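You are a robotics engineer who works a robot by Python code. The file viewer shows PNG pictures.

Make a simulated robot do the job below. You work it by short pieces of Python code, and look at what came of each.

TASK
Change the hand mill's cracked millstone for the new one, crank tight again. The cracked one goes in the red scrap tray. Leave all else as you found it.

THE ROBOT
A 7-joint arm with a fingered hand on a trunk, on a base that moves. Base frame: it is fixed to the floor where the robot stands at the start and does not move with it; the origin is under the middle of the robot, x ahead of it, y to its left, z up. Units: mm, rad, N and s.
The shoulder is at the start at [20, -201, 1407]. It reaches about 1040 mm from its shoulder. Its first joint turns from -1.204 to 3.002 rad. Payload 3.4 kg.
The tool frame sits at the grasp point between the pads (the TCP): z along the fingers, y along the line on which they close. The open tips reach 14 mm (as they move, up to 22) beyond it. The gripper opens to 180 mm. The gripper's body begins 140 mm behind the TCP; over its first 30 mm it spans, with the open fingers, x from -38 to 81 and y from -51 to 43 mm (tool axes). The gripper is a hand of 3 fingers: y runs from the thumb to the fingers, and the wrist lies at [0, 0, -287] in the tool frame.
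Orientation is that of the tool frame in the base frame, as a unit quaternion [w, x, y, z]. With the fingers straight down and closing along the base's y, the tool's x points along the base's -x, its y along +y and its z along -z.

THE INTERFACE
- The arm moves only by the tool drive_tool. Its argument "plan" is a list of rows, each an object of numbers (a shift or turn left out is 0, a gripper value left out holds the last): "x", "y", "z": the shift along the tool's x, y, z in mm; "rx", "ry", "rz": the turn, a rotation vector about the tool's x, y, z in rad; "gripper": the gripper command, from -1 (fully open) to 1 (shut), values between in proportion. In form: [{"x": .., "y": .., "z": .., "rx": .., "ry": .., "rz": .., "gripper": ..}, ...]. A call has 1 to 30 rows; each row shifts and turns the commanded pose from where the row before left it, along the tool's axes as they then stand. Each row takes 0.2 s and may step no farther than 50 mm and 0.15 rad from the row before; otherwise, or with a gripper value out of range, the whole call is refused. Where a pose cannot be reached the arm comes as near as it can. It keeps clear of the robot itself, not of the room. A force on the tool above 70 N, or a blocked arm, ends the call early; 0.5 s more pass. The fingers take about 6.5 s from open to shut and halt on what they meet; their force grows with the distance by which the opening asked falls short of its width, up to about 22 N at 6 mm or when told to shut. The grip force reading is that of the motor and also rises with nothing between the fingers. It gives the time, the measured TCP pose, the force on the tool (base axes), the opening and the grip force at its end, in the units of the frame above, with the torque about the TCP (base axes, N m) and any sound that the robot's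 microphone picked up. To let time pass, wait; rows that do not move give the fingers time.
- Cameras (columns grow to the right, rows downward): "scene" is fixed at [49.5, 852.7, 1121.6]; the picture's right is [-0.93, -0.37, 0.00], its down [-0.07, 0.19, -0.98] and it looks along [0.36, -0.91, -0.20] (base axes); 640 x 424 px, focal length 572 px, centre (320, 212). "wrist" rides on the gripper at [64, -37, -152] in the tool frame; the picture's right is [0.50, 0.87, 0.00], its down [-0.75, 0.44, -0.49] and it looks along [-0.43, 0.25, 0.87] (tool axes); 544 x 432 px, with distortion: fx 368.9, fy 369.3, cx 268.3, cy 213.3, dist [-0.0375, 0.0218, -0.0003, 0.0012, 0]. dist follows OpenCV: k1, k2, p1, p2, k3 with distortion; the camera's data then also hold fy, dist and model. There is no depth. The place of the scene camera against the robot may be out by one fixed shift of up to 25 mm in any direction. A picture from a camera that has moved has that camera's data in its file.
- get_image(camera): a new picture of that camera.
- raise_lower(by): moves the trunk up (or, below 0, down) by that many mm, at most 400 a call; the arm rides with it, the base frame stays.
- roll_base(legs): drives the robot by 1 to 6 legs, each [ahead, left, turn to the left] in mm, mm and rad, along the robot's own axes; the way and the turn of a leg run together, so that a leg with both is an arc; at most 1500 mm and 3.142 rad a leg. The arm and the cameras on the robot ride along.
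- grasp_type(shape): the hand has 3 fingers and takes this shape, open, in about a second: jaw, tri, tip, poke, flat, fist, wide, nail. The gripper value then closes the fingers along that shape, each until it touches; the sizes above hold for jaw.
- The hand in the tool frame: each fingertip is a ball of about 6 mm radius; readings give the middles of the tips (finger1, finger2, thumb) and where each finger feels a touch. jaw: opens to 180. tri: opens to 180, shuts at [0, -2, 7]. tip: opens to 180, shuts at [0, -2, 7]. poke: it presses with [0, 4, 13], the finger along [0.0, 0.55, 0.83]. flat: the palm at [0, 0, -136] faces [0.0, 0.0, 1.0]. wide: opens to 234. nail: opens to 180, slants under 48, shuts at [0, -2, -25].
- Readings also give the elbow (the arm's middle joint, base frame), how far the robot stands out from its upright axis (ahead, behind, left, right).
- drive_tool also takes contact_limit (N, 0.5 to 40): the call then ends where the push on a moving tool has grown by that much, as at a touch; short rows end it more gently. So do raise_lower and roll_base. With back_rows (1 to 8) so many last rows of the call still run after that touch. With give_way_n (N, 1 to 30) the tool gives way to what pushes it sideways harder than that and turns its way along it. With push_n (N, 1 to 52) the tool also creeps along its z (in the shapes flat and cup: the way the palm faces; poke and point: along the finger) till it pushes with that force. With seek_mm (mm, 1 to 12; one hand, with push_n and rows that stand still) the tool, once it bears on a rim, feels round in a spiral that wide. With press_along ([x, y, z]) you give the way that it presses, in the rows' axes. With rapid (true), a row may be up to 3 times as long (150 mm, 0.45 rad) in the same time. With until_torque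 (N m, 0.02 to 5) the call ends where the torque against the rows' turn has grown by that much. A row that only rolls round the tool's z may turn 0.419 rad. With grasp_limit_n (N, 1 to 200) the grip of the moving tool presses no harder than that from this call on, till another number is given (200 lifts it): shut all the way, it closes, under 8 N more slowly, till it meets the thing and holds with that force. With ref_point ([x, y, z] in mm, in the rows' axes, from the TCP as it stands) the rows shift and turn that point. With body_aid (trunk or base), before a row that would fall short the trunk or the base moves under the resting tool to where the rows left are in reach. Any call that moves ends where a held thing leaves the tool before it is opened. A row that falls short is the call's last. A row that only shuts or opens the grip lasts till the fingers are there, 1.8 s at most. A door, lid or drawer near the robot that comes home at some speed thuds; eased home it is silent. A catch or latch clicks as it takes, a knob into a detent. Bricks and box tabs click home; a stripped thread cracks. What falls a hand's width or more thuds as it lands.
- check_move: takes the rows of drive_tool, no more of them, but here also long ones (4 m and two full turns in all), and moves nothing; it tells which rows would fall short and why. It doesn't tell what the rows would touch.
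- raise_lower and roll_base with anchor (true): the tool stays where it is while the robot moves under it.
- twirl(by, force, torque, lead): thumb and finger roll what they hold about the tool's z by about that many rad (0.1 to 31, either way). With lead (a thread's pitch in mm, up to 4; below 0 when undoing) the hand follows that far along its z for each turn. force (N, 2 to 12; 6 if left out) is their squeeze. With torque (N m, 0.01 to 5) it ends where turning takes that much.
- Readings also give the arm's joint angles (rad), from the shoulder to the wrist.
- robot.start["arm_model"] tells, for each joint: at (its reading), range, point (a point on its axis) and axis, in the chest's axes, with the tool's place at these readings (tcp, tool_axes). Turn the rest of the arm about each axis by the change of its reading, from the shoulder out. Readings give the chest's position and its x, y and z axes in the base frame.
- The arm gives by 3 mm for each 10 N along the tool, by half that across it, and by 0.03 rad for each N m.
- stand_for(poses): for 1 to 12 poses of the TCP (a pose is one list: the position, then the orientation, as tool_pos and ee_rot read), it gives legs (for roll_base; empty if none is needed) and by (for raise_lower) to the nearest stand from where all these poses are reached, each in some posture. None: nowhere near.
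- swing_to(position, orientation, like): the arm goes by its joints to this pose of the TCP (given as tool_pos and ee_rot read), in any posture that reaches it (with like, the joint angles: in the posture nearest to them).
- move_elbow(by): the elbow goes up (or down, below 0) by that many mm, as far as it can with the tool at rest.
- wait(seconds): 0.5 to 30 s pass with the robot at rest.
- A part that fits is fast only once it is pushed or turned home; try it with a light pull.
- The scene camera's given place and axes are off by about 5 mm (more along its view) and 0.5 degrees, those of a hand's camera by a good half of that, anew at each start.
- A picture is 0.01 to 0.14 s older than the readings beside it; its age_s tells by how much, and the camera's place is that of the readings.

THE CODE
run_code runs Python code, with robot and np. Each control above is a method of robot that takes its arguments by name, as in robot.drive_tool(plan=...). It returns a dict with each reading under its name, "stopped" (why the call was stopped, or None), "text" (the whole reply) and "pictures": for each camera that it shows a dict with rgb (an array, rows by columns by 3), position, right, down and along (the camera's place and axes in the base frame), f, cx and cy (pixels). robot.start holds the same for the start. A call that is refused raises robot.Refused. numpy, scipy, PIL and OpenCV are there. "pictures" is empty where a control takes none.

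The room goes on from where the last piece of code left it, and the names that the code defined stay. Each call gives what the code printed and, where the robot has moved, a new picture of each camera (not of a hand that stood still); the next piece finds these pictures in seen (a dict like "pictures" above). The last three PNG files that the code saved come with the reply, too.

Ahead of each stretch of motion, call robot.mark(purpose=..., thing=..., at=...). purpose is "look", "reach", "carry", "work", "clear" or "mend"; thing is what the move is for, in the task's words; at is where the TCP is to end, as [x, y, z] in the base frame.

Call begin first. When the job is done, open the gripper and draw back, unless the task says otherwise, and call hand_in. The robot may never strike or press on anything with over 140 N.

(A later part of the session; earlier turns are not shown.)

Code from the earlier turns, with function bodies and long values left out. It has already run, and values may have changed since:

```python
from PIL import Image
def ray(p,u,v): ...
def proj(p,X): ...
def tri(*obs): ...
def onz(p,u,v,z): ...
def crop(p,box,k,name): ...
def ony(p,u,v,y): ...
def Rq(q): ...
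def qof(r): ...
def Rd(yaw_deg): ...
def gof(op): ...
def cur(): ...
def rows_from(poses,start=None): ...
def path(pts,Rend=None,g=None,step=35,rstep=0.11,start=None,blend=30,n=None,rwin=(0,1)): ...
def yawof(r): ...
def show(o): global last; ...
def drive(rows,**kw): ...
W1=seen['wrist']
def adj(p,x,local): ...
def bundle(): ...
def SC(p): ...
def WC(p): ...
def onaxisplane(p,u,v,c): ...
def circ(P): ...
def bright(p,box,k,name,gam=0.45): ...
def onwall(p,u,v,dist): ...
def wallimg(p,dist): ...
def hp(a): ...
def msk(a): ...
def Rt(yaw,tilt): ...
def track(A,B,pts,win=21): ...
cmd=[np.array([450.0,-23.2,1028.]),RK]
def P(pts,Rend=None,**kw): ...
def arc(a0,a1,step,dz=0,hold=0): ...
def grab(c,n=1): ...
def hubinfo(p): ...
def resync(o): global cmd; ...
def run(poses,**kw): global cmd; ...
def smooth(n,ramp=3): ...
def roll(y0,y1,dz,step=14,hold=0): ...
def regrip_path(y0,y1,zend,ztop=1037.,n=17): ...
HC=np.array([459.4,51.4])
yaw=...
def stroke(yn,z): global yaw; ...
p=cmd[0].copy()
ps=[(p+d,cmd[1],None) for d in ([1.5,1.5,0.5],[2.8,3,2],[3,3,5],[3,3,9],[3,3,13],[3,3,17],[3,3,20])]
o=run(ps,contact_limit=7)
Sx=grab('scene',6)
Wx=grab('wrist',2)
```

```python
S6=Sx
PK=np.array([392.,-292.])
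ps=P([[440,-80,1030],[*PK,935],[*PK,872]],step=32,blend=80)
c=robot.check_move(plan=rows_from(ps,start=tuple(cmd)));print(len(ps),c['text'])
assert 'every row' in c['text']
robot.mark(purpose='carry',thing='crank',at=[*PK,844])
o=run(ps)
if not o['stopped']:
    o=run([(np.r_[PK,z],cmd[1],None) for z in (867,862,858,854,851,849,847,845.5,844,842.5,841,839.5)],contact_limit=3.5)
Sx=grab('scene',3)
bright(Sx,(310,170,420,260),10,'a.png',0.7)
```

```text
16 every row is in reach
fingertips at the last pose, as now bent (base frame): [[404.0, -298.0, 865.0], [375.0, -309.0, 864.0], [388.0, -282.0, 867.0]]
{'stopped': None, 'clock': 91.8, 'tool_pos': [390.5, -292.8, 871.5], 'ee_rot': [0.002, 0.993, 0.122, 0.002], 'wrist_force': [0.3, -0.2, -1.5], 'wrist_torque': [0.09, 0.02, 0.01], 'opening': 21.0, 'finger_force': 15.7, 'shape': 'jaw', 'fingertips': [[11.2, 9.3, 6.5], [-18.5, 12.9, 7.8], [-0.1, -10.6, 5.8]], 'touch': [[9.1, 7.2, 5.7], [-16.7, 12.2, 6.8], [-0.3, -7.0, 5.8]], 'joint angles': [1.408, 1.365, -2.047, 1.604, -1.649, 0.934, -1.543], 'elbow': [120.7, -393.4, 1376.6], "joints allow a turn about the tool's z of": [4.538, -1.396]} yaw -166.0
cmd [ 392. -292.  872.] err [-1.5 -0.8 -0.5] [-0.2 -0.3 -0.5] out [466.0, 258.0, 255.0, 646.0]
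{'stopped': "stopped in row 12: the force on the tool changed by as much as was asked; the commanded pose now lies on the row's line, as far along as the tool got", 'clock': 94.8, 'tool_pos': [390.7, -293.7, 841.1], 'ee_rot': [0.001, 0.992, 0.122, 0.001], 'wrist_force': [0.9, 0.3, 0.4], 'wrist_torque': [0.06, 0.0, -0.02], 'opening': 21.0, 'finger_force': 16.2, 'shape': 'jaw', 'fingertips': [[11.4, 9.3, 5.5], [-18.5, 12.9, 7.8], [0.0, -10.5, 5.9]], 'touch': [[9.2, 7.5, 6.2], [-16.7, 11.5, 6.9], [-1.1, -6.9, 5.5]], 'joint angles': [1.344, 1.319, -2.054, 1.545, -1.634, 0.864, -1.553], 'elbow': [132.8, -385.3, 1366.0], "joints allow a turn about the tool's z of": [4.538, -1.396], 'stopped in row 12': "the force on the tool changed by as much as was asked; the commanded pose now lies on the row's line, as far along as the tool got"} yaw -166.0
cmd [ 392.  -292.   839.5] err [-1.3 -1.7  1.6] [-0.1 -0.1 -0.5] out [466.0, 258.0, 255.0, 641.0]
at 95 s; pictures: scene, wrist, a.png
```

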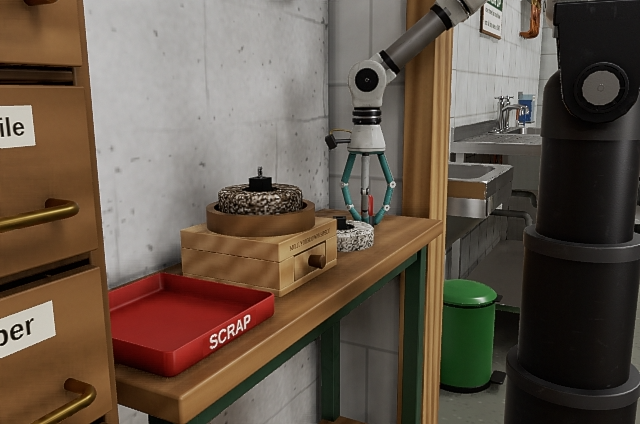

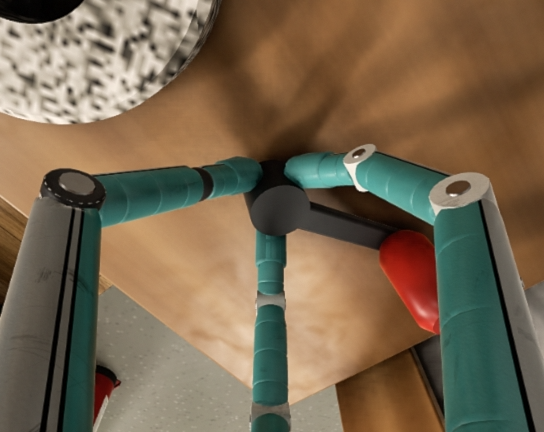

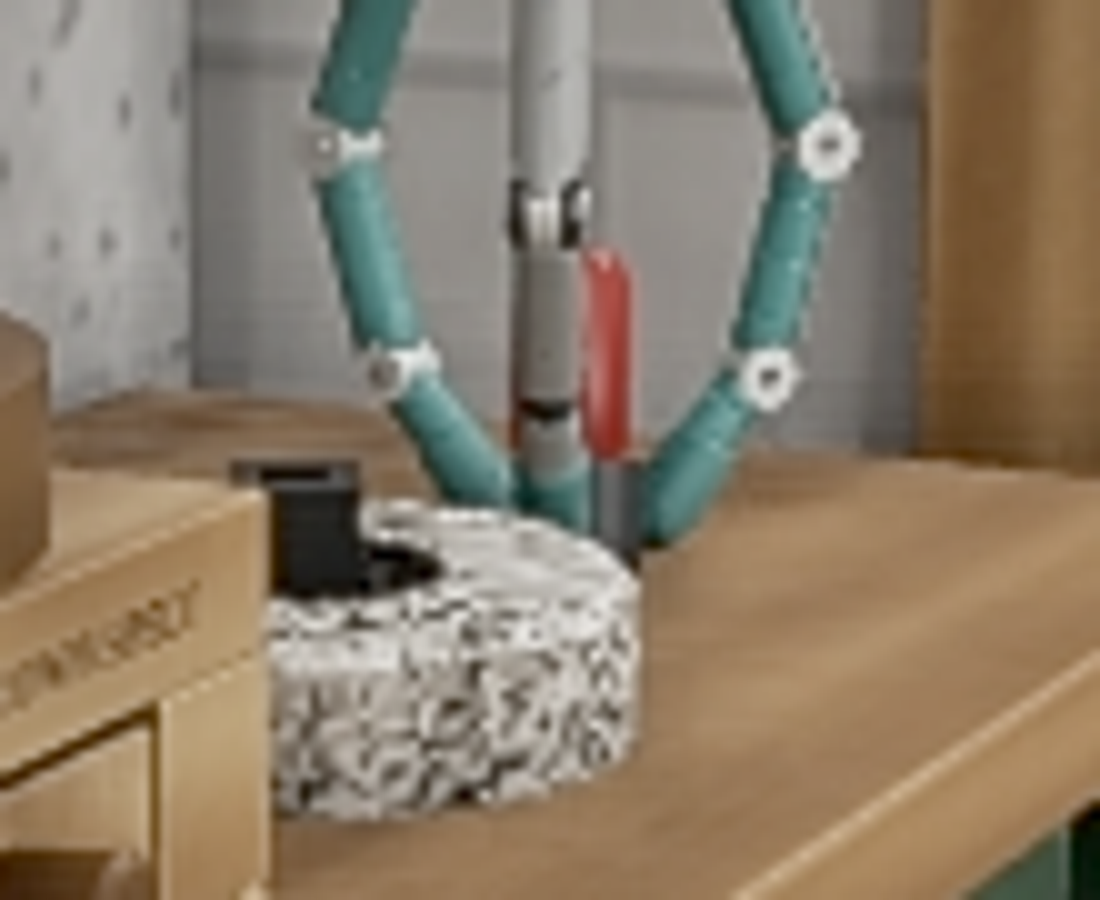

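```python
cmd=[np.r_[PK,841.],Rd(yaw)]
robot.mark(purpose='clear',thing='crank',at=[*PK,900])
o=run([(cmd[0],cmd[1],gof(46))],grasp_limit_n=200)
Wpark=grab('wrist',2);park_cmd=(cmd[0].copy(),cmd[1])
Image.fromarray(Wpark['rgb']).resize((1088,864),Image.LANCZOS).save('a.png')
robot.mark(purpose='reach',thing='cracked millstone',at=[*HC,953])
ps=P([[*PK,960],[440,-60,1035],[458.7,51.2,1030],[458.7,51.2,1005]],step=28,blend=70,g=gof(156))
ps=[(p,r,gof(46) if i<2 else g) for i,(p,r,g) in enumerate(ps)]
o=run(ps)
W7=grab('wrist',4);ref7=(cmd[0].copy(),cmd[1])
bright(W7,(215,95,325,205),11,'b.png',0.6)
```

```text
{'stopped': None, 'clock': 96.3, 'tool_pos': [389.4, -292.8, 842.1], 'ee_rot': [0.002, 0.992, 0.122, 0.001], 'wrist_force': [0.0, -0.1, 0.5], 'mean force': [-0.31, -0.05, 0.11], 'wrist_torque': [-0.04, 0.01, -0.03], 'opening': 47.3, 'finger_force': 0.1, 'shape': 'jaw', 'fingertips': [[25.4, 14.1, 6.4], [-25.4, 15.2, 7.3], [-1.0, -29.3, 7.4]], 'joint angles': [1.344, 1.318, -2.054, 1.545, -1.635, 0.864, -1.55], 'elbow': [132.8, -385.3, 1366.0], "joints allow a turn about the tool's z of": [4.538, -1.396]} yaw -166.0
cmd [ 392. -292.  841.] err [-2.6 -0.8  1.1] [-0.2 -0.1 -0.5] out [466.0, 258.0, 255.0, 641.0]
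{'stopped': None, 'clock': 100.8, 'tool_pos': [458.8, 52.5, 1006.0], 'ee_rot': [0.002, 0.992, 0.122, 0.001], 'wrist_force': [-1.1, -0.2, -1.1], 'wrist_torque': [0.04, 0.01, -0.02], 'opening': 156.5, 'finger_force': 0.1, 'shape': 'jaw', 'fingertips': [[72.8, 42.1, 6.9], [-73.4, 42.4, 7.8], [0.0, -85.8, 6.4]], 'joint angles': [1.56, 0.74, -1.852, 1.812, -1.658, 1.297, -0.733], 'elbow': [324.1, -257.6, 1394.3], "joints allow a turn about the tool's z of": [3.665, -2.269]} yaw -166.0
cmd [ 458.7   51.2 1005. ] err [0.1 1.3 1. ] [-0.2 -0.1 -0.5] out [569.0, 255.0, 256.0, 521.0]
at 101 s; pictures: scene, wrist, a.png, b.png
```

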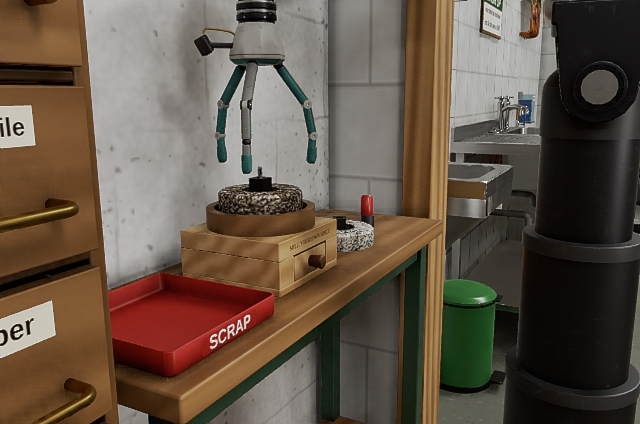

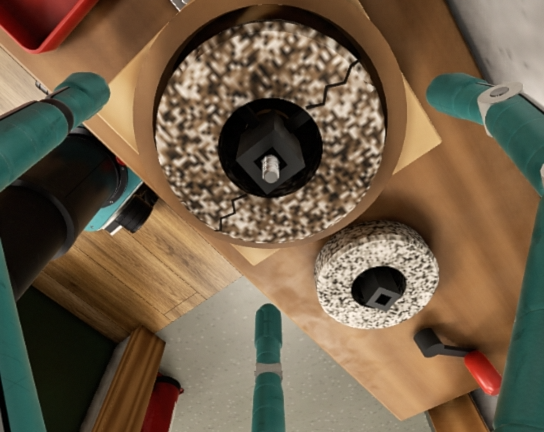

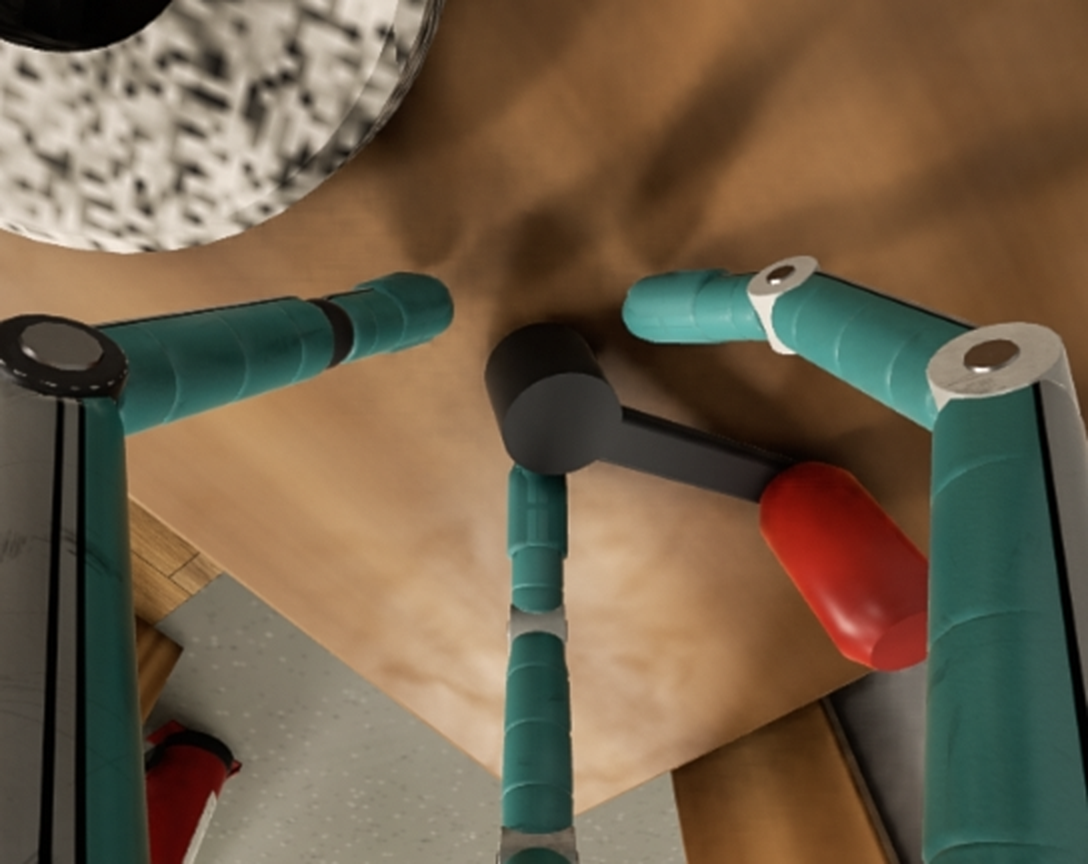

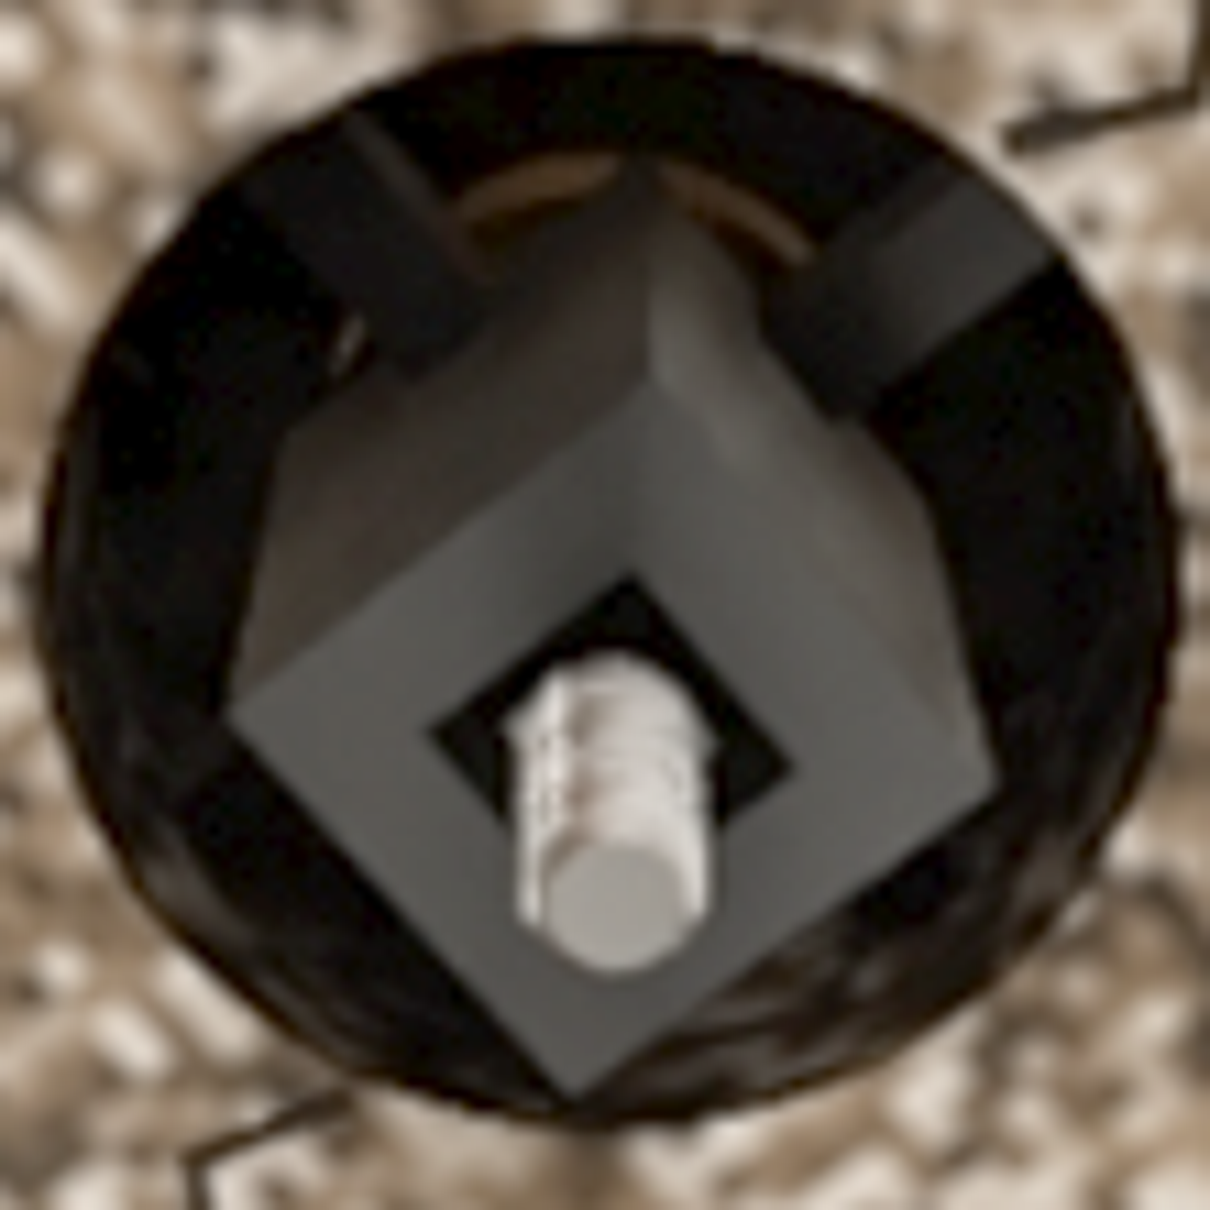

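```python
def square(p,uvs,z):
    B=np.array([onz(p,u,v,z) for u,v in uvs]);c=B.mean(0)
    zc=(B[:,0]-c[0])+1j*(B[:,1]-c[1])
    a=np.degrees(np.angle(-(zc**4).sum())/4)
    return c.round(1),round(a,1),round(np.abs(zc).mean()*2**.5,1)
f=lambda L:[(215+u/11,95+v/11) for u,v in L]
print(square(WC(W7),f([(228,712),(650,378),(1002,782),(572,1102)]),979),square(WC(W7),f([(428,735),(632,568),(797,768),(593,922)]),979))
MC=np.array([460.,51.4])
ps=P([[*MC,953.5]],step=14,g=gof(146))
o=run(ps)
if not o['stopped']:
    o=run([(cmd[0],cmd[1],gof(115))]*4,grasp_limit_n=200)
W8=grab('wrist',2);Sx=grab('scene',3)
bright(Sx,(195,150,325,240),9,'a.png',0.8)
```

```text
(array([458.7,  54. , 979. ]), np.float64(-6.4), np.float64(25.6)) (array([458.8,  54.1, 979. ]), np.float64(-6.5), np.float64(12.4))
{'stopped': None, 'clock': 102.5, 'tool_pos': [461.1, 51.9, 953.2], 'ee_rot': [0.002, 0.992, 0.122, 0.001], 'wrist_force': [0.1, -0.5, 0.5], 'wrist_torque': [-0.02, 0.01, -0.01], 'opening': 145.5, 'finger_force': 0.1, 'shape': 'jaw', 'fingertips': [[68.3, 40.5, 6.8], [-69.3, 39.6, 6.9], [0.1, -79.8, 6.9]], 'joint angles': [1.478, 0.716, -1.876, 1.754, -1.723, 1.227, -0.742], 'elbow': [324.7, -252.1, 1368.5], "joints allow a turn about the tool's z of": [3.84, -2.269]} yaw -166.0
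cmd [460.   51.4 953.5] err [ 1.1  0.5 -0.3] [-0.2 -0.1 -0.5] out [571.0, 255.0, 256.0, 516.0]
{'stopped': None, 'clock': 104.0, 'tool_pos': [461.7, 51.8, 954.3], 'ee_rot': [0.003, 0.993, 0.122, 0.001], 'wrist_force': [-1.1, 0.5, -0.5], 'mean force': [-0.12, 0.8, 0.04], 'wrist_torque': [-0.07, -0.02, -0.01], 'opening': 122.2, 'finger_force': 21.7, 'shape': 'jaw', 'fingertips': [[58.2, 33.6, 6.7], [-59.1, 35.6, 7.8], [-0.1, -69.3, 7.0]], 'touch': [[54.4, 32.1, 7.1], [-55.6, 32.6, 6.8], [-1.5, -65.6, 7.3]], 'joint angles': [1.477, 0.714, -1.876, 1.752, -1.724, 1.227, -0.74], 'elbow': [327.8, -249.3, 1370.3], "joints allow a turn about the tool's z of": [3.84, -2.269]} yaw -166.0
cmd [460.   51.4 953.5] err [1.7 0.4 0.8] [-0.3 -0.2 -0.5] out [571.0, 256.0, 256.0, 515.0]
at 104 s; pictures: scene, wrist, a.png
```

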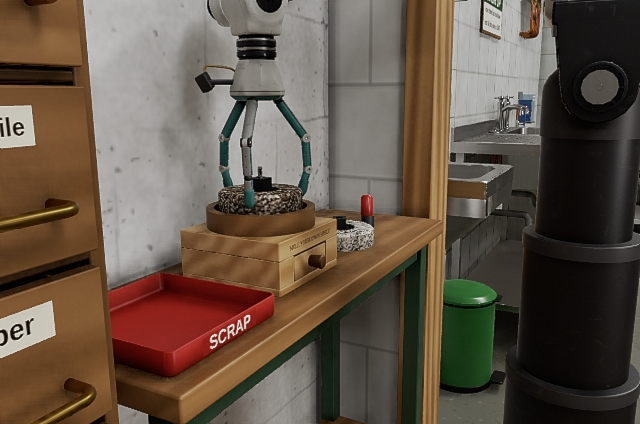

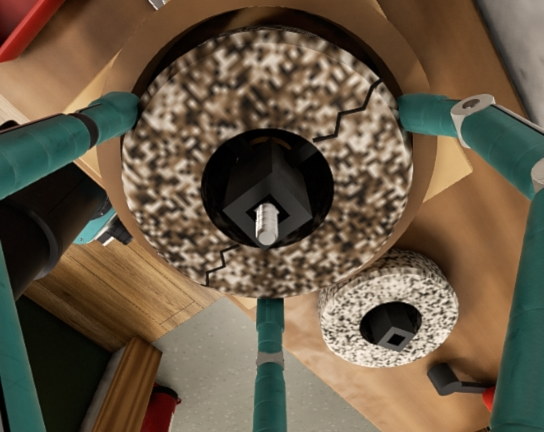

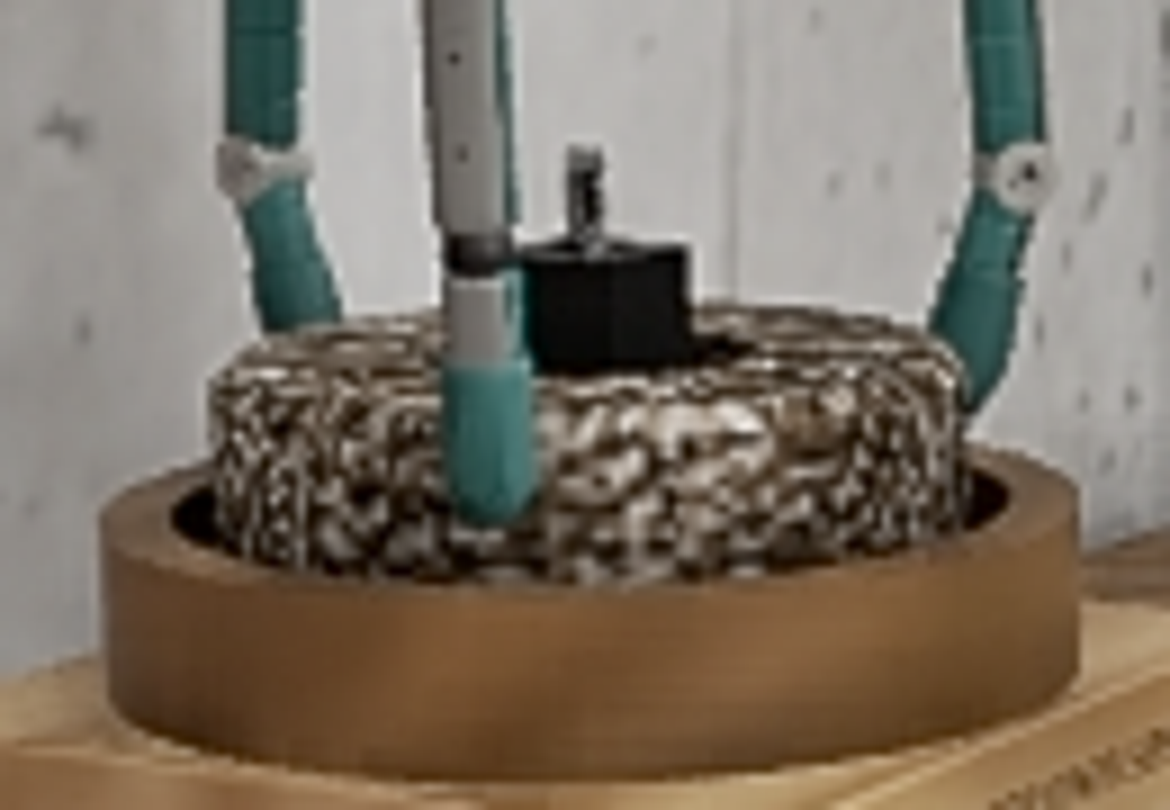

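```python
robot.mark(purpose='carry',thing='cracked millstone',at=[470,294,853])
ps=[(np.r_[MC,953.5+d],cmd[1],None) for d in (2,5,9,14,20,26,32,38,44,50,56,62,68,74,80,86,92,96,96,96)]
o=run(ps,contact_limit=30)
W9=grab('wrist',2);S9=grab('scene',6)
bright(S9,(195,100,325,240),9,'a.png',0.7)
```

```text
{'stopped': None, 'clock': 108.9, 'tool_pos': [461.4, 51.0, 1049.7], 'ee_rot': [0.002, 0.992, 0.122, 0.001], 'wrist_force': [-0.3, -0.6, -10.8], 'mean force': [-0.1, -0.15, -10.4], 'wrist_torque': [0.0, 0.0, 0.01], 'opening': 122.2, 'finger_force': 22.3, 'shape': 'jaw', 'fingertips': [[58.2, 33.6, 6.7], [-59.1, 35.6, 7.8], [-0.1, -69.3, 7.0]], 'touch': [[54.6, 31.7, 7.3], [-56.9, 33.1, 7.5], [-1.2, -65.7, 7.8]], 'joint angles': [1.616, 0.759, -1.808, 1.84, -1.604, 1.367, -0.738], 'elbow': [320.4, -265.1, 1413.8], "joints allow a turn about the tool's z of": [3.665, -2.094]} yaw -166.0
cmd [ 460.    51.4 1049.5] err [ 1.4 -0.4  0.2] [-0.2 -0.1 -0.5] out [569.0, 255.0, 256.0, 526.0]
at 109 s; pictures: scene, wrist, a.png
```

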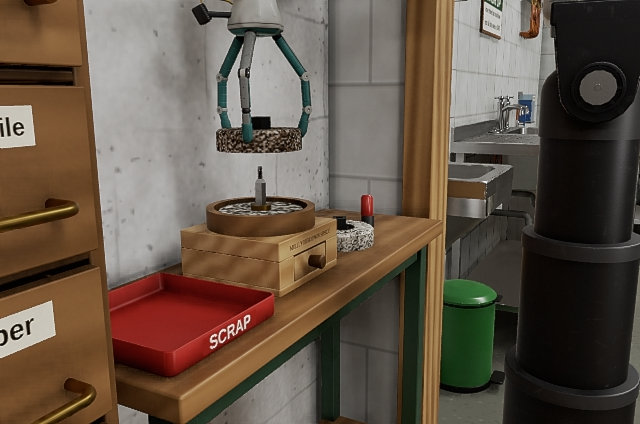

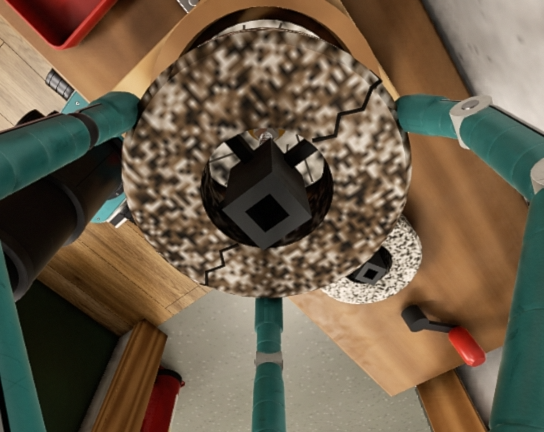

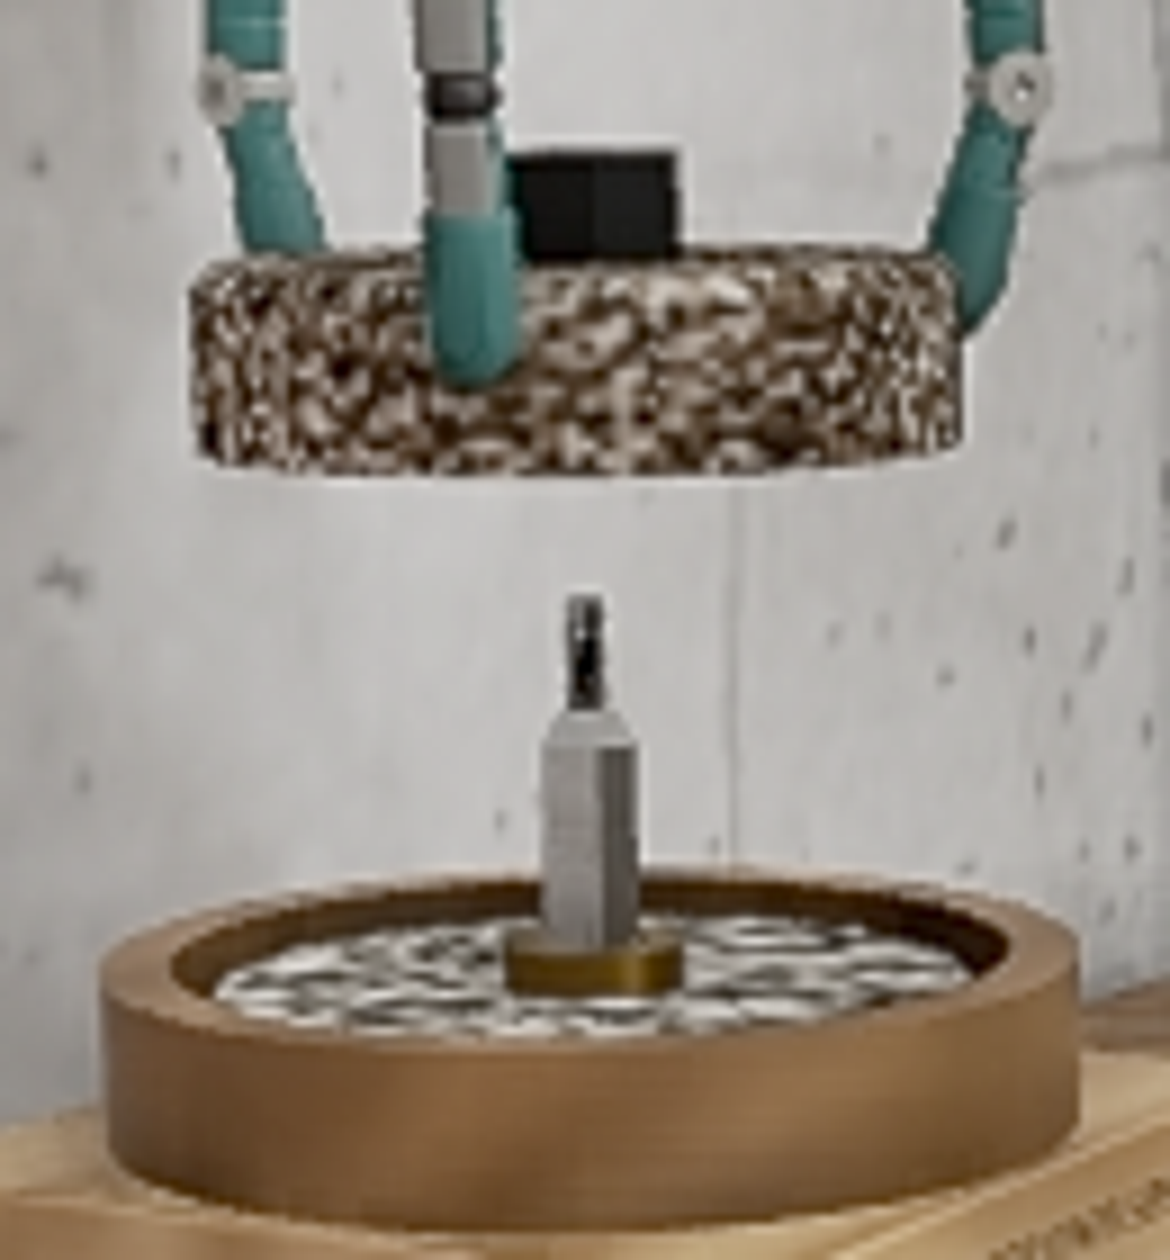

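```python
TC=np.array([470.,295.])
ps=P([[*TC,1045],[*TC,872]],step=30,blend=110)
c=robot.check_move(plan=rows_from(ps+[(np.r_[TC,850],cmd[1],None)],start=tuple(cmd)));print(len(ps),c['text'])
assert 'every row' in c['text']
o=run(ps)
if not o['stopped']:
    o=run([(np.r_[TC,z],cmd[1],None) for z in (868,864,861,859,857.5,856,854.5,853,851.5,850,848.5,847)],contact_limit=8)
```

```text
15 every row is in reach
fingertips at the last pose, as now bent (base frame): [[537.0, 276.0, 843.0], [424.0, 246.0, 843.0], [456.0, 361.0, 843.0]]
{'stopped': None, 'clock': 112.5, 'tool_pos': [471.6, 294.0, 870.1], 'ee_rot': [0.002, 0.992, 0.122, 0.001], 'wrist_force': [-0.4, 0.0, -11.4], 'wrist_torque': [0.02, 0.01, 0.02], 'opening': 122.2, 'finger_force': 21.8, 'shape': 'jaw', 'fingertips': [[58.2, 33.6, 6.7], [-59.1, 35.6, 7.8], [-0.1, -69.3, 7.0]], 'touch': [[55.0, 32.2, 6.3], [-57.3, 32.5, 6.5], [-0.1, -66.1, 7.5]], 'joint angles': [1.316, 0.079, -1.887, 1.246, -1.728, 1.18, -0.579], 'elbow': [391.7, -21.0, 1302.8], "joints allow a turn about the tool's z of": [3.665, -2.269]} yaw -166.0
cmd [470. 295. 872.] err [ 1.6 -1.  -1.9] [-0.2 -0.1 -0.5] out [583.0, 256.0, 256.0, 282.0]
{'stopped': "stopped in row 12: the force on the tool changed by as much as was asked; the commanded pose now lies on the row's line, as far along as the tool got", 'clock': 115.4, 'tool_pos': [473.6, 294.4, 855.3], 'ee_rot': [0.002, 0.992, 0.123, 0.002], 'wrist_force': [1.1, 0.6, -6.9], 'wrist_torque': [-0.1, -0.05, 0.01], 'opening': 122.2, 'finger_force': 22.4, 'shape': 'jaw', 'fingertips': [[58.2, 33.6, 6.7], [-59.1, 35.6, 7.8], [-0.1, -69.3, 7.0]], 'touch': [[55.3, 32.1, 7.7], [-57.4, 32.7, 7.1], [-0.9, -65.8, 6.9]], 'joint angles': [1.292, 0.066, -1.895, 1.208, -1.738, 1.162, -0.593], 'elbow': [387.4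, -17.9, 1289.0], "joints allow a turn about the tool's z of": [3.665, -2.269], 'stopped in row 12': "the force on the tool changed by as much as was asked; the commanded pose now lies on the row's line, as far along as the tool got"} yaw -165.9
cmd [470. 295. 847.] err [ 3.6 -0.6  8.3] [-0.2 -0.3 -0.4] out [584.0, 256.0, 256.0, 278.0]
at 115 s; pictures: scene, wrist
```

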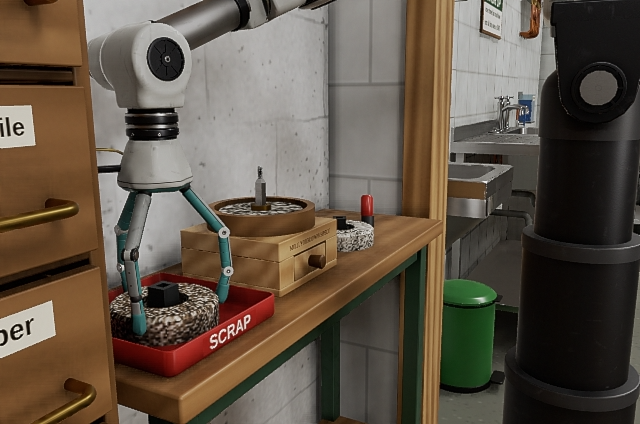

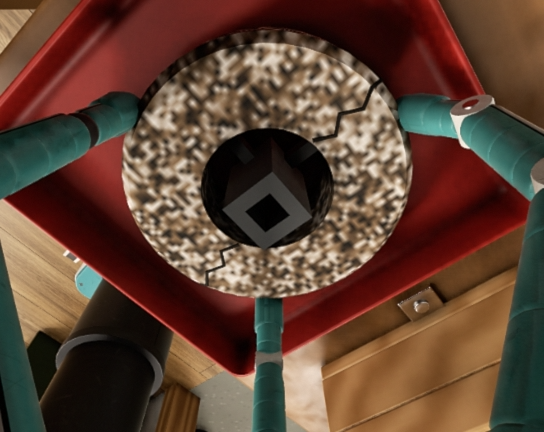

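```python
cmd=[np.r_[TC,855.],Rd(yaw)]
robot.mark(purpose='clear',thing='cracked millstone',at=[*TC,950])
o=run([(np.r_[TC,854.],cmd[1],None),(np.r_[TC,854.],cmd[1],gof(146))])
f=lambda L:L
NC=np.array([404.,-163.])
robot.mark(purpose='reach',thing='new millstone',at=[*NC,852.5])
yaw=-136.5
ps=P([[*TC,1035],[*NC,1035],[*NC,895]],Rd(yaw),step=36,blend=100,g=gof(146),rwin=(0.15,0.8))
c=robot.check_move(plan=rows_from(ps,start=tuple(cmd)));print(len(ps),c['text'])
assert 'every row' in c['text'] and o['opening']>138
o=run(ps)
W10=grab('wrist',4)
bright(W10,(215,105,325,215),11,'b.png',0.6)
```

```text
{'stopped': None, 'clock': 117.0, 'tool_pos': [472.7, 293.6, 853.0], 'ee_rot': [0.002, 0.993, 0.122, 0.0], 'wrist_force': [0.7, 0.0, -0.3], 'wrist_torque': [0.01, -0.02, 0.0], 'opening': 144.8, 'finger_force': 0.1, 'shape': 'jaw', 'fingertips': [[67.4, 39.7, 7.6], [-67.5, 38.8, 6.8], [0.3, -79.3, 6.9]], 'joint angles': [1.286, 0.068, -1.894, 1.203, -1.738, 1.159, -0.6], 'elbow': [385.2, -18.0, 1289.5], "joints allow a turn about the tool's z of": [3.665, -2.269]} yaw -166.0
cmd [470. 295. 854.] err [ 2.7 -1.4 -1. ] [-0.2 -0.  -0.5] out [584.0, 256.0, 256.0, 279.0]
22 every row is in reach
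fingertips at the last pose, as now bent (base frame): [[480.0, -146.0, 886.0], [380.0, -238.0, 887.0], [349.0, -105.0, 886.0]]
{'stopped': None, 'clock': 122.0, 'tool_pos': [402.2, -161.6, 892.2], 'ee_rot': [0.002, 0.93, 0.366, 0.001], 'wrist_force': [-0.1, 0.4, 0.5], 'wrist_torque': [0.01, 0.0, -0.03], 'opening': 144.8, 'finger_force': 0.0, 'shape': 'jaw', 'fingertips': [[68.7, 39.7, 8.1], [-67.5, 38.8, 6.8], [0.3, -79.3, 6.9]], 'joint angles': [1.414, 1.196, -1.988, 1.794, -1.784, 1.042, -1.651], 'elbow': [183.6, -366.8, 1369.6], "joints allow a turn about the tool's z of": [4.712, -1.222]} yaw -137.0
cmd [ 404. -163.  895.] err [-1.8  1.4 -2.8] [-0.2 -0.2 -0.5] out [503.0, 257.0, 256.0, 633.0]
at 122 s; pictures: scene, wrist, b.png
```

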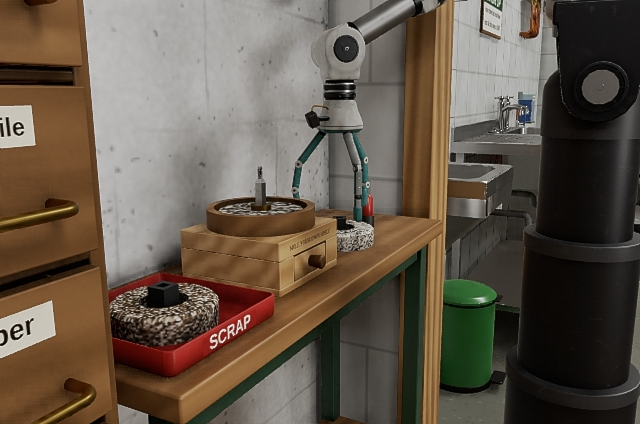

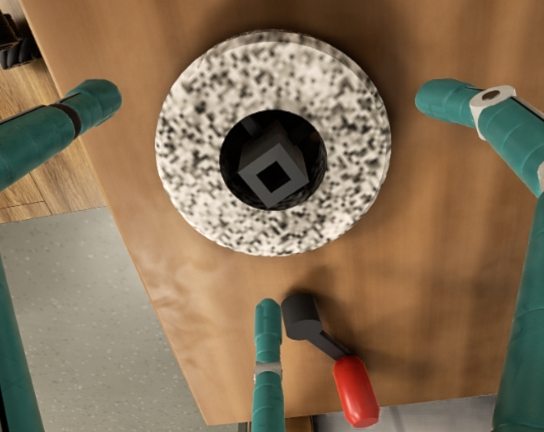

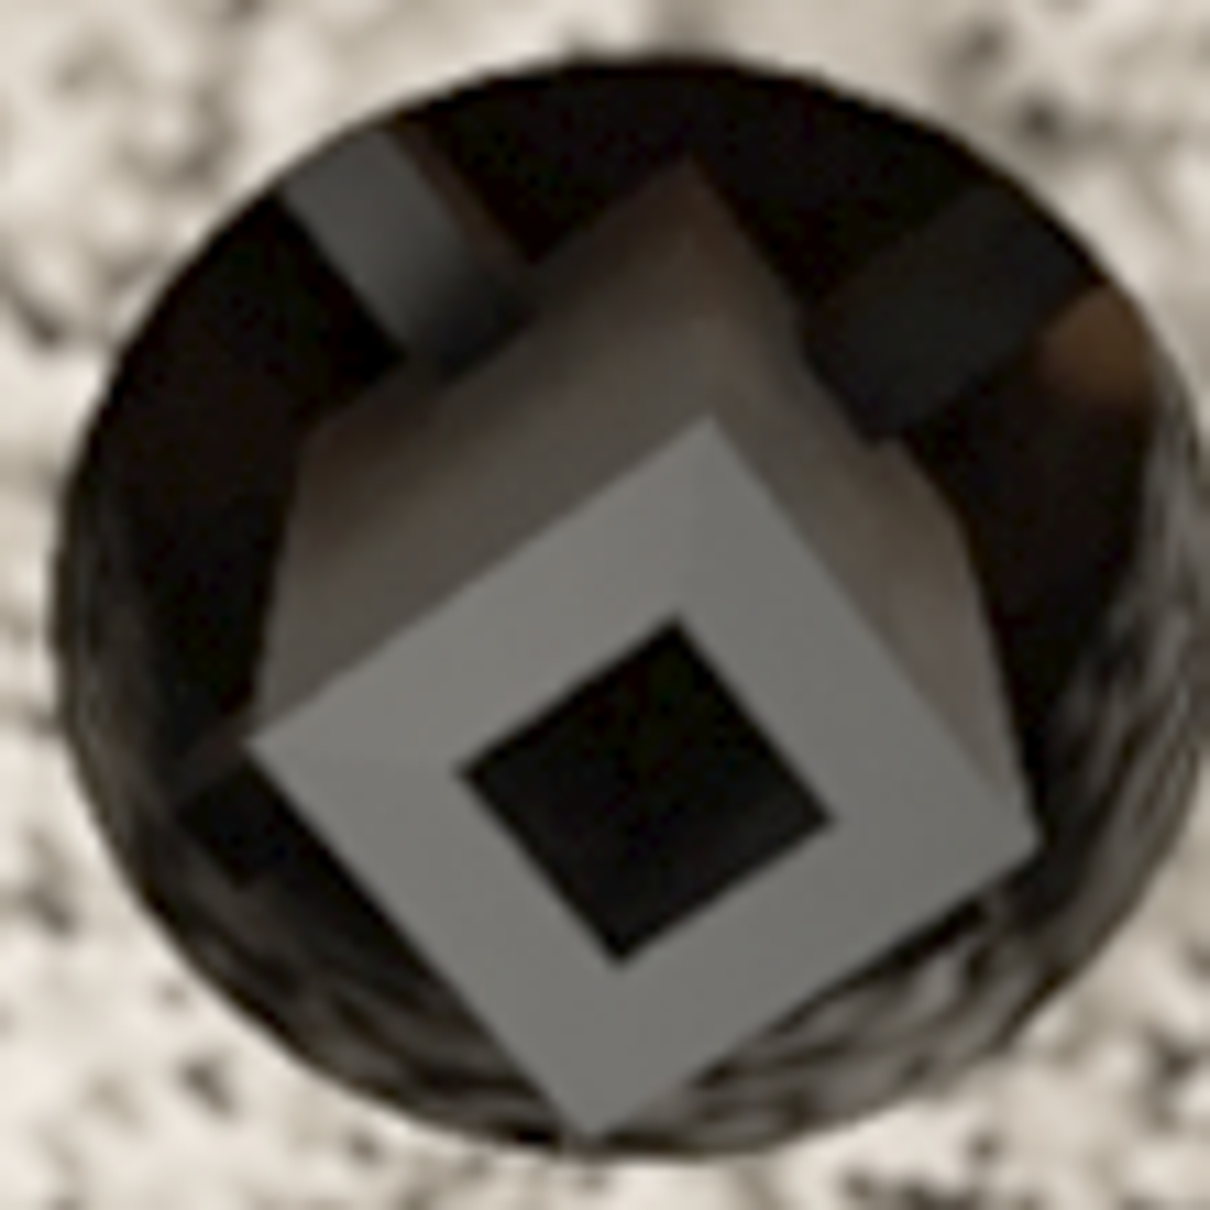

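```python
al=np.array([-0.4255,0.2456,0.871]);al/=np.linalg.norm(al);rt=np.array([0.5,0.866,0.]);dn=np.cross(al,rt)
CT=dict(position=np.array([64.,-37,-152.5]),right=rt,down=dn,along=al,f=368.9,fy=369.3,cx=268.7,cy=211.0,dist=W1['dist'])
def CB(p,r):
    q=dict(CT);q['position']=np.array(p)+r.apply(CT['position'])
    for k in('right','down','along'): q[k]=r.apply(CT[k])
    return q
f=lambda L:[(215+u/11,105+v/11) for u,v in L]
for z in (17,19): print('new',square(CT,f([(245,742),(708,412),(1043,846),(588,1145)]),z),square(CT,f([(455,772),(677,612),(838,822),(620,972)]),z))
f=lambda L:[(215+u/11,95+v/11) for u,v in L]
print('old',square(CT,f([(228,712),(650,378),(1002,782),(572,1102)]),26))
bright(W9,(205,150,325,270),10,'a.png',0.6)
bright(W10,(270,280,400,432),8,'b.png',0.6)
```

```text
new (array([-0.7,  3.3, 17. ]), np.float64(23.1), np.float64(26.1)) (array([-0.8,  3.4, 17. ]), np.float64(23.0), np.float64(12.6))
new (array([-1.5,  3.8, 19. ]), np.float64(23.1), np.float64(26.3)) (array([-1.5,  3.8, 19. ]), np.float64(22.9), np.float64(12.8))
old (array([ 1.8,  0.1, 26. ]), np.float64(20.6), np.float64(25.9))
at 122 s; pictures: a.png, b.png
```

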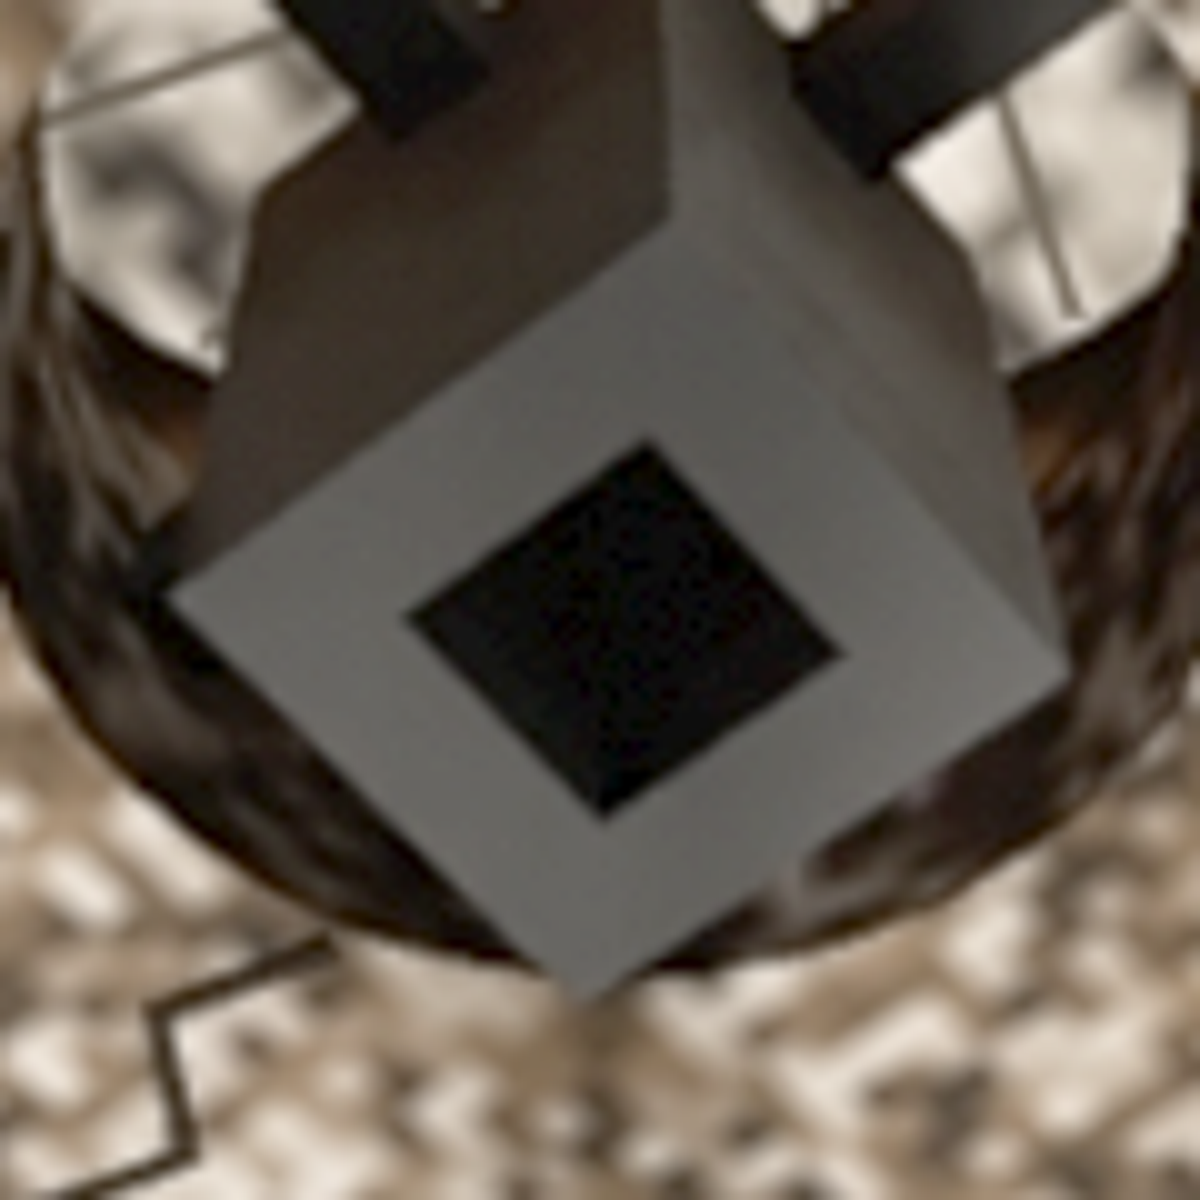

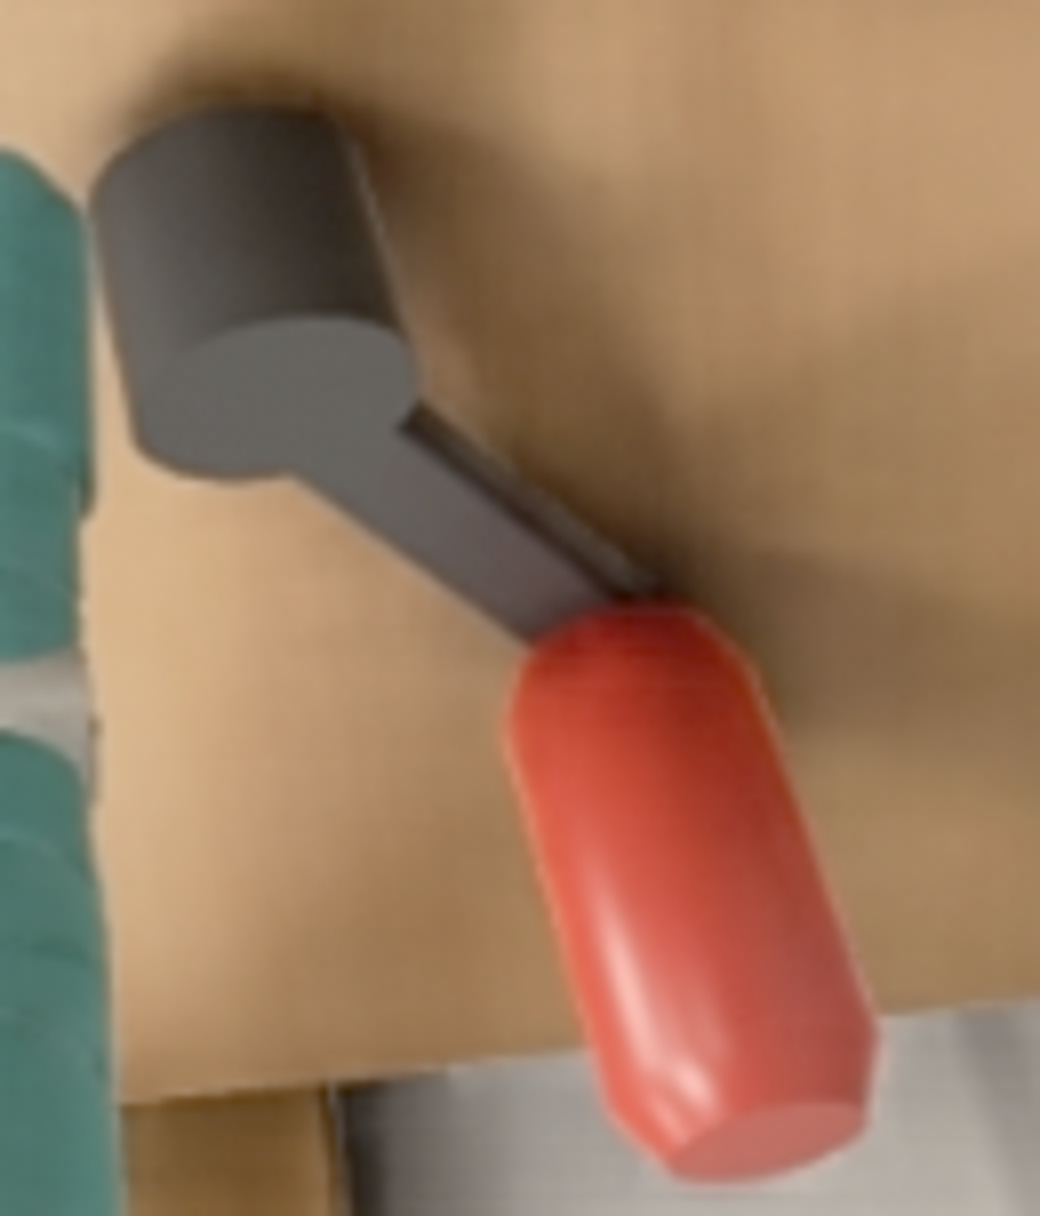

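```python
f=lambda L:[(205+u/10,150+v/10) for u,v in L]
REF=square(CT,f([(168,596),(672,215),(1074,680),(582,1004)]),-25.5);print('old in hand',REF,square(CT,f([(402,616),(648,432),(850,656),(603,826)]),-25.5))
cmd10=(cmd[0].copy(),cmd[1])
NC=NC+cmd[1].apply([-0.9,3.6,0])[:2];yaw=-139.
robot.mark(purpose='reach',thing='new millstone',at=[*NC,852.5])
o=run(P([[*NC,852.5]],Rd(yaw),step=14))
assert not o['stopped']
o=run([(cmd[0],cmd[1],gof(115))]*3,grasp_limit_n=200)
```

```text
old in hand (array([  0.6,  -1. , -25.5]), np.float64(20.9), np.float64(25.5)) (array([  0.8,  -1. , -25.5]), np.float64(20.7), np.float64(12.7))
{'stopped': None, 'clock': 123.6, 'tool_pos': [404.8, -166.2, 851.9], 'ee_rot': [0.0, 0.938, 0.348, -0.002], 'wrist_force': [0.2, 0.2, 0.4], 'wrist_torque': [-0.03, -0.02, 0.01], 'opening': 144.8, 'finger_force': 0.1, 'shape': 'jaw', 'fingertips': [[68.7, 39.7, 8.1], [-67.5, 38.8, 6.8], [0.3, -79.3, 6.9]], 'joint angles': [1.333, 1.147, -1.993, 1.707, -1.792, 0.962, -1.628], 'elbow': [198.2, -358.8, 1353.1], "joints allow a turn about the tool's z of": [4.712, -1.396]} yaw -139.3
cmd [ 405.8 -166.2  852.5] err [-1.   0.  -0.6] [-0.1  0.2 -0.3] out [506.0, 257.0, 255.0, 624.0]
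{'stopped': None, 'clock': 125.0, 'tool_pos': [402.5, -165.0, 850.2], 'ee_rot': [0.001, 0.938, 0.347, 0.0], 'wrist_force': [-1.4, 1.8, 0.2], 'mean force': [-0.33, 0.62, 0.14], 'wrist_torque': [-0.03, -0.07, -0.07], 'opening': 121.2, 'finger_force': 21.9, 'shape': 'jaw', 'fingertips': [[59.3, 35.7, 7.3], [-58.1, 35.1, 8.0], [-0.1, -67.3, 7.5]], 'touch': [[55.5, 32.5, 7.1], [-57.1, 33.6, 6.7], [-0.8, -64.0, 6.5]], 'joint angles': [1.333, 1.147, -1.995, 1.71, -1.798, 0.962, -1.621], 'elbow': [198.2, -358.8, 1353.1], "joints allow a turn about the tool's z of": [4.712, -1.396]} yaw -139.4
cmd [ 405.8 -166.2  852.5] err [-3.3  1.2 -2.3] [-0.1 -0.  -0.4] out [505.0, 257.0, 256.0, 624.0]
at 125 s; pictures: scene, wrist
```

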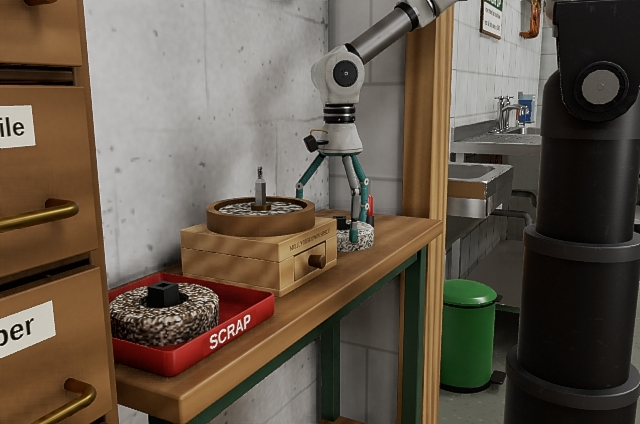

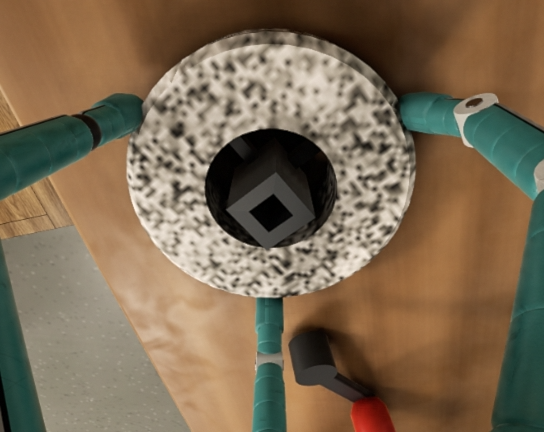

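```python
W11=seen['wrist'];cmd11=(cmd[0].copy(),cmd[1])
robot.mark(purpose='carry',thing='new millstone',at=[*MC,953.5])
yaw=-165.5
ps=P([[*NC,1058],[*MC,1058],[*MC,1049.5]],Rd(yaw),step=26,blend=85,rwin=(0.15,0.9))
o=run(ps)
W12=grab('wrist',3);S12=grab('scene',6)
bright(W12,(205,150,325,270),10,'a.png',0.6)
bright(S12,(195,100,325,240),9,'b.png',0.7)
bright(S12,(340,185,395,240),18,'c.png',0.7)
```

```text
{'stopped': None, 'clock': 129.1, 'tool_pos': [462.1, 50.4, 1047.6], 'ee_rot': [-0.001, 0.993, 0.121, 0.002], 'wrist_force': [-0.4, 0.2, -10.7], 'wrist_torque': [0.01, -0.02, 0.03], 'opening': 121.7, 'finger_force': 21.7, 'shape': 'jaw', 'fingertips': [[57.7, 34.7, 7.3], [-59.3, 35.1, 6.9], [-0.1, -67.3, 7.5]], 'touch': [[55.8, 32.5, 7.0], [-57.9, 33.8, 7.2], [-1.6, -63.8, 7.2]], 'joint angles': [1.607, 0.763, -1.805, 1.836, -1.607, 1.361, -0.742], 'elbow': [321.2, -263.8, 1412.8], "joints allow a turn about the tool's z of": [3.665, -2.094]} yaw -166.1
cmd [ 460.    51.4 1049.5] err [ 2.1 -1.  -1.9] [ 0.1 -0.2 -0.6] out [570.0, 255.0, 256.0, 527.0]
at 129 s; pictures: scene, wrist, a.png, b.png, c.png
```

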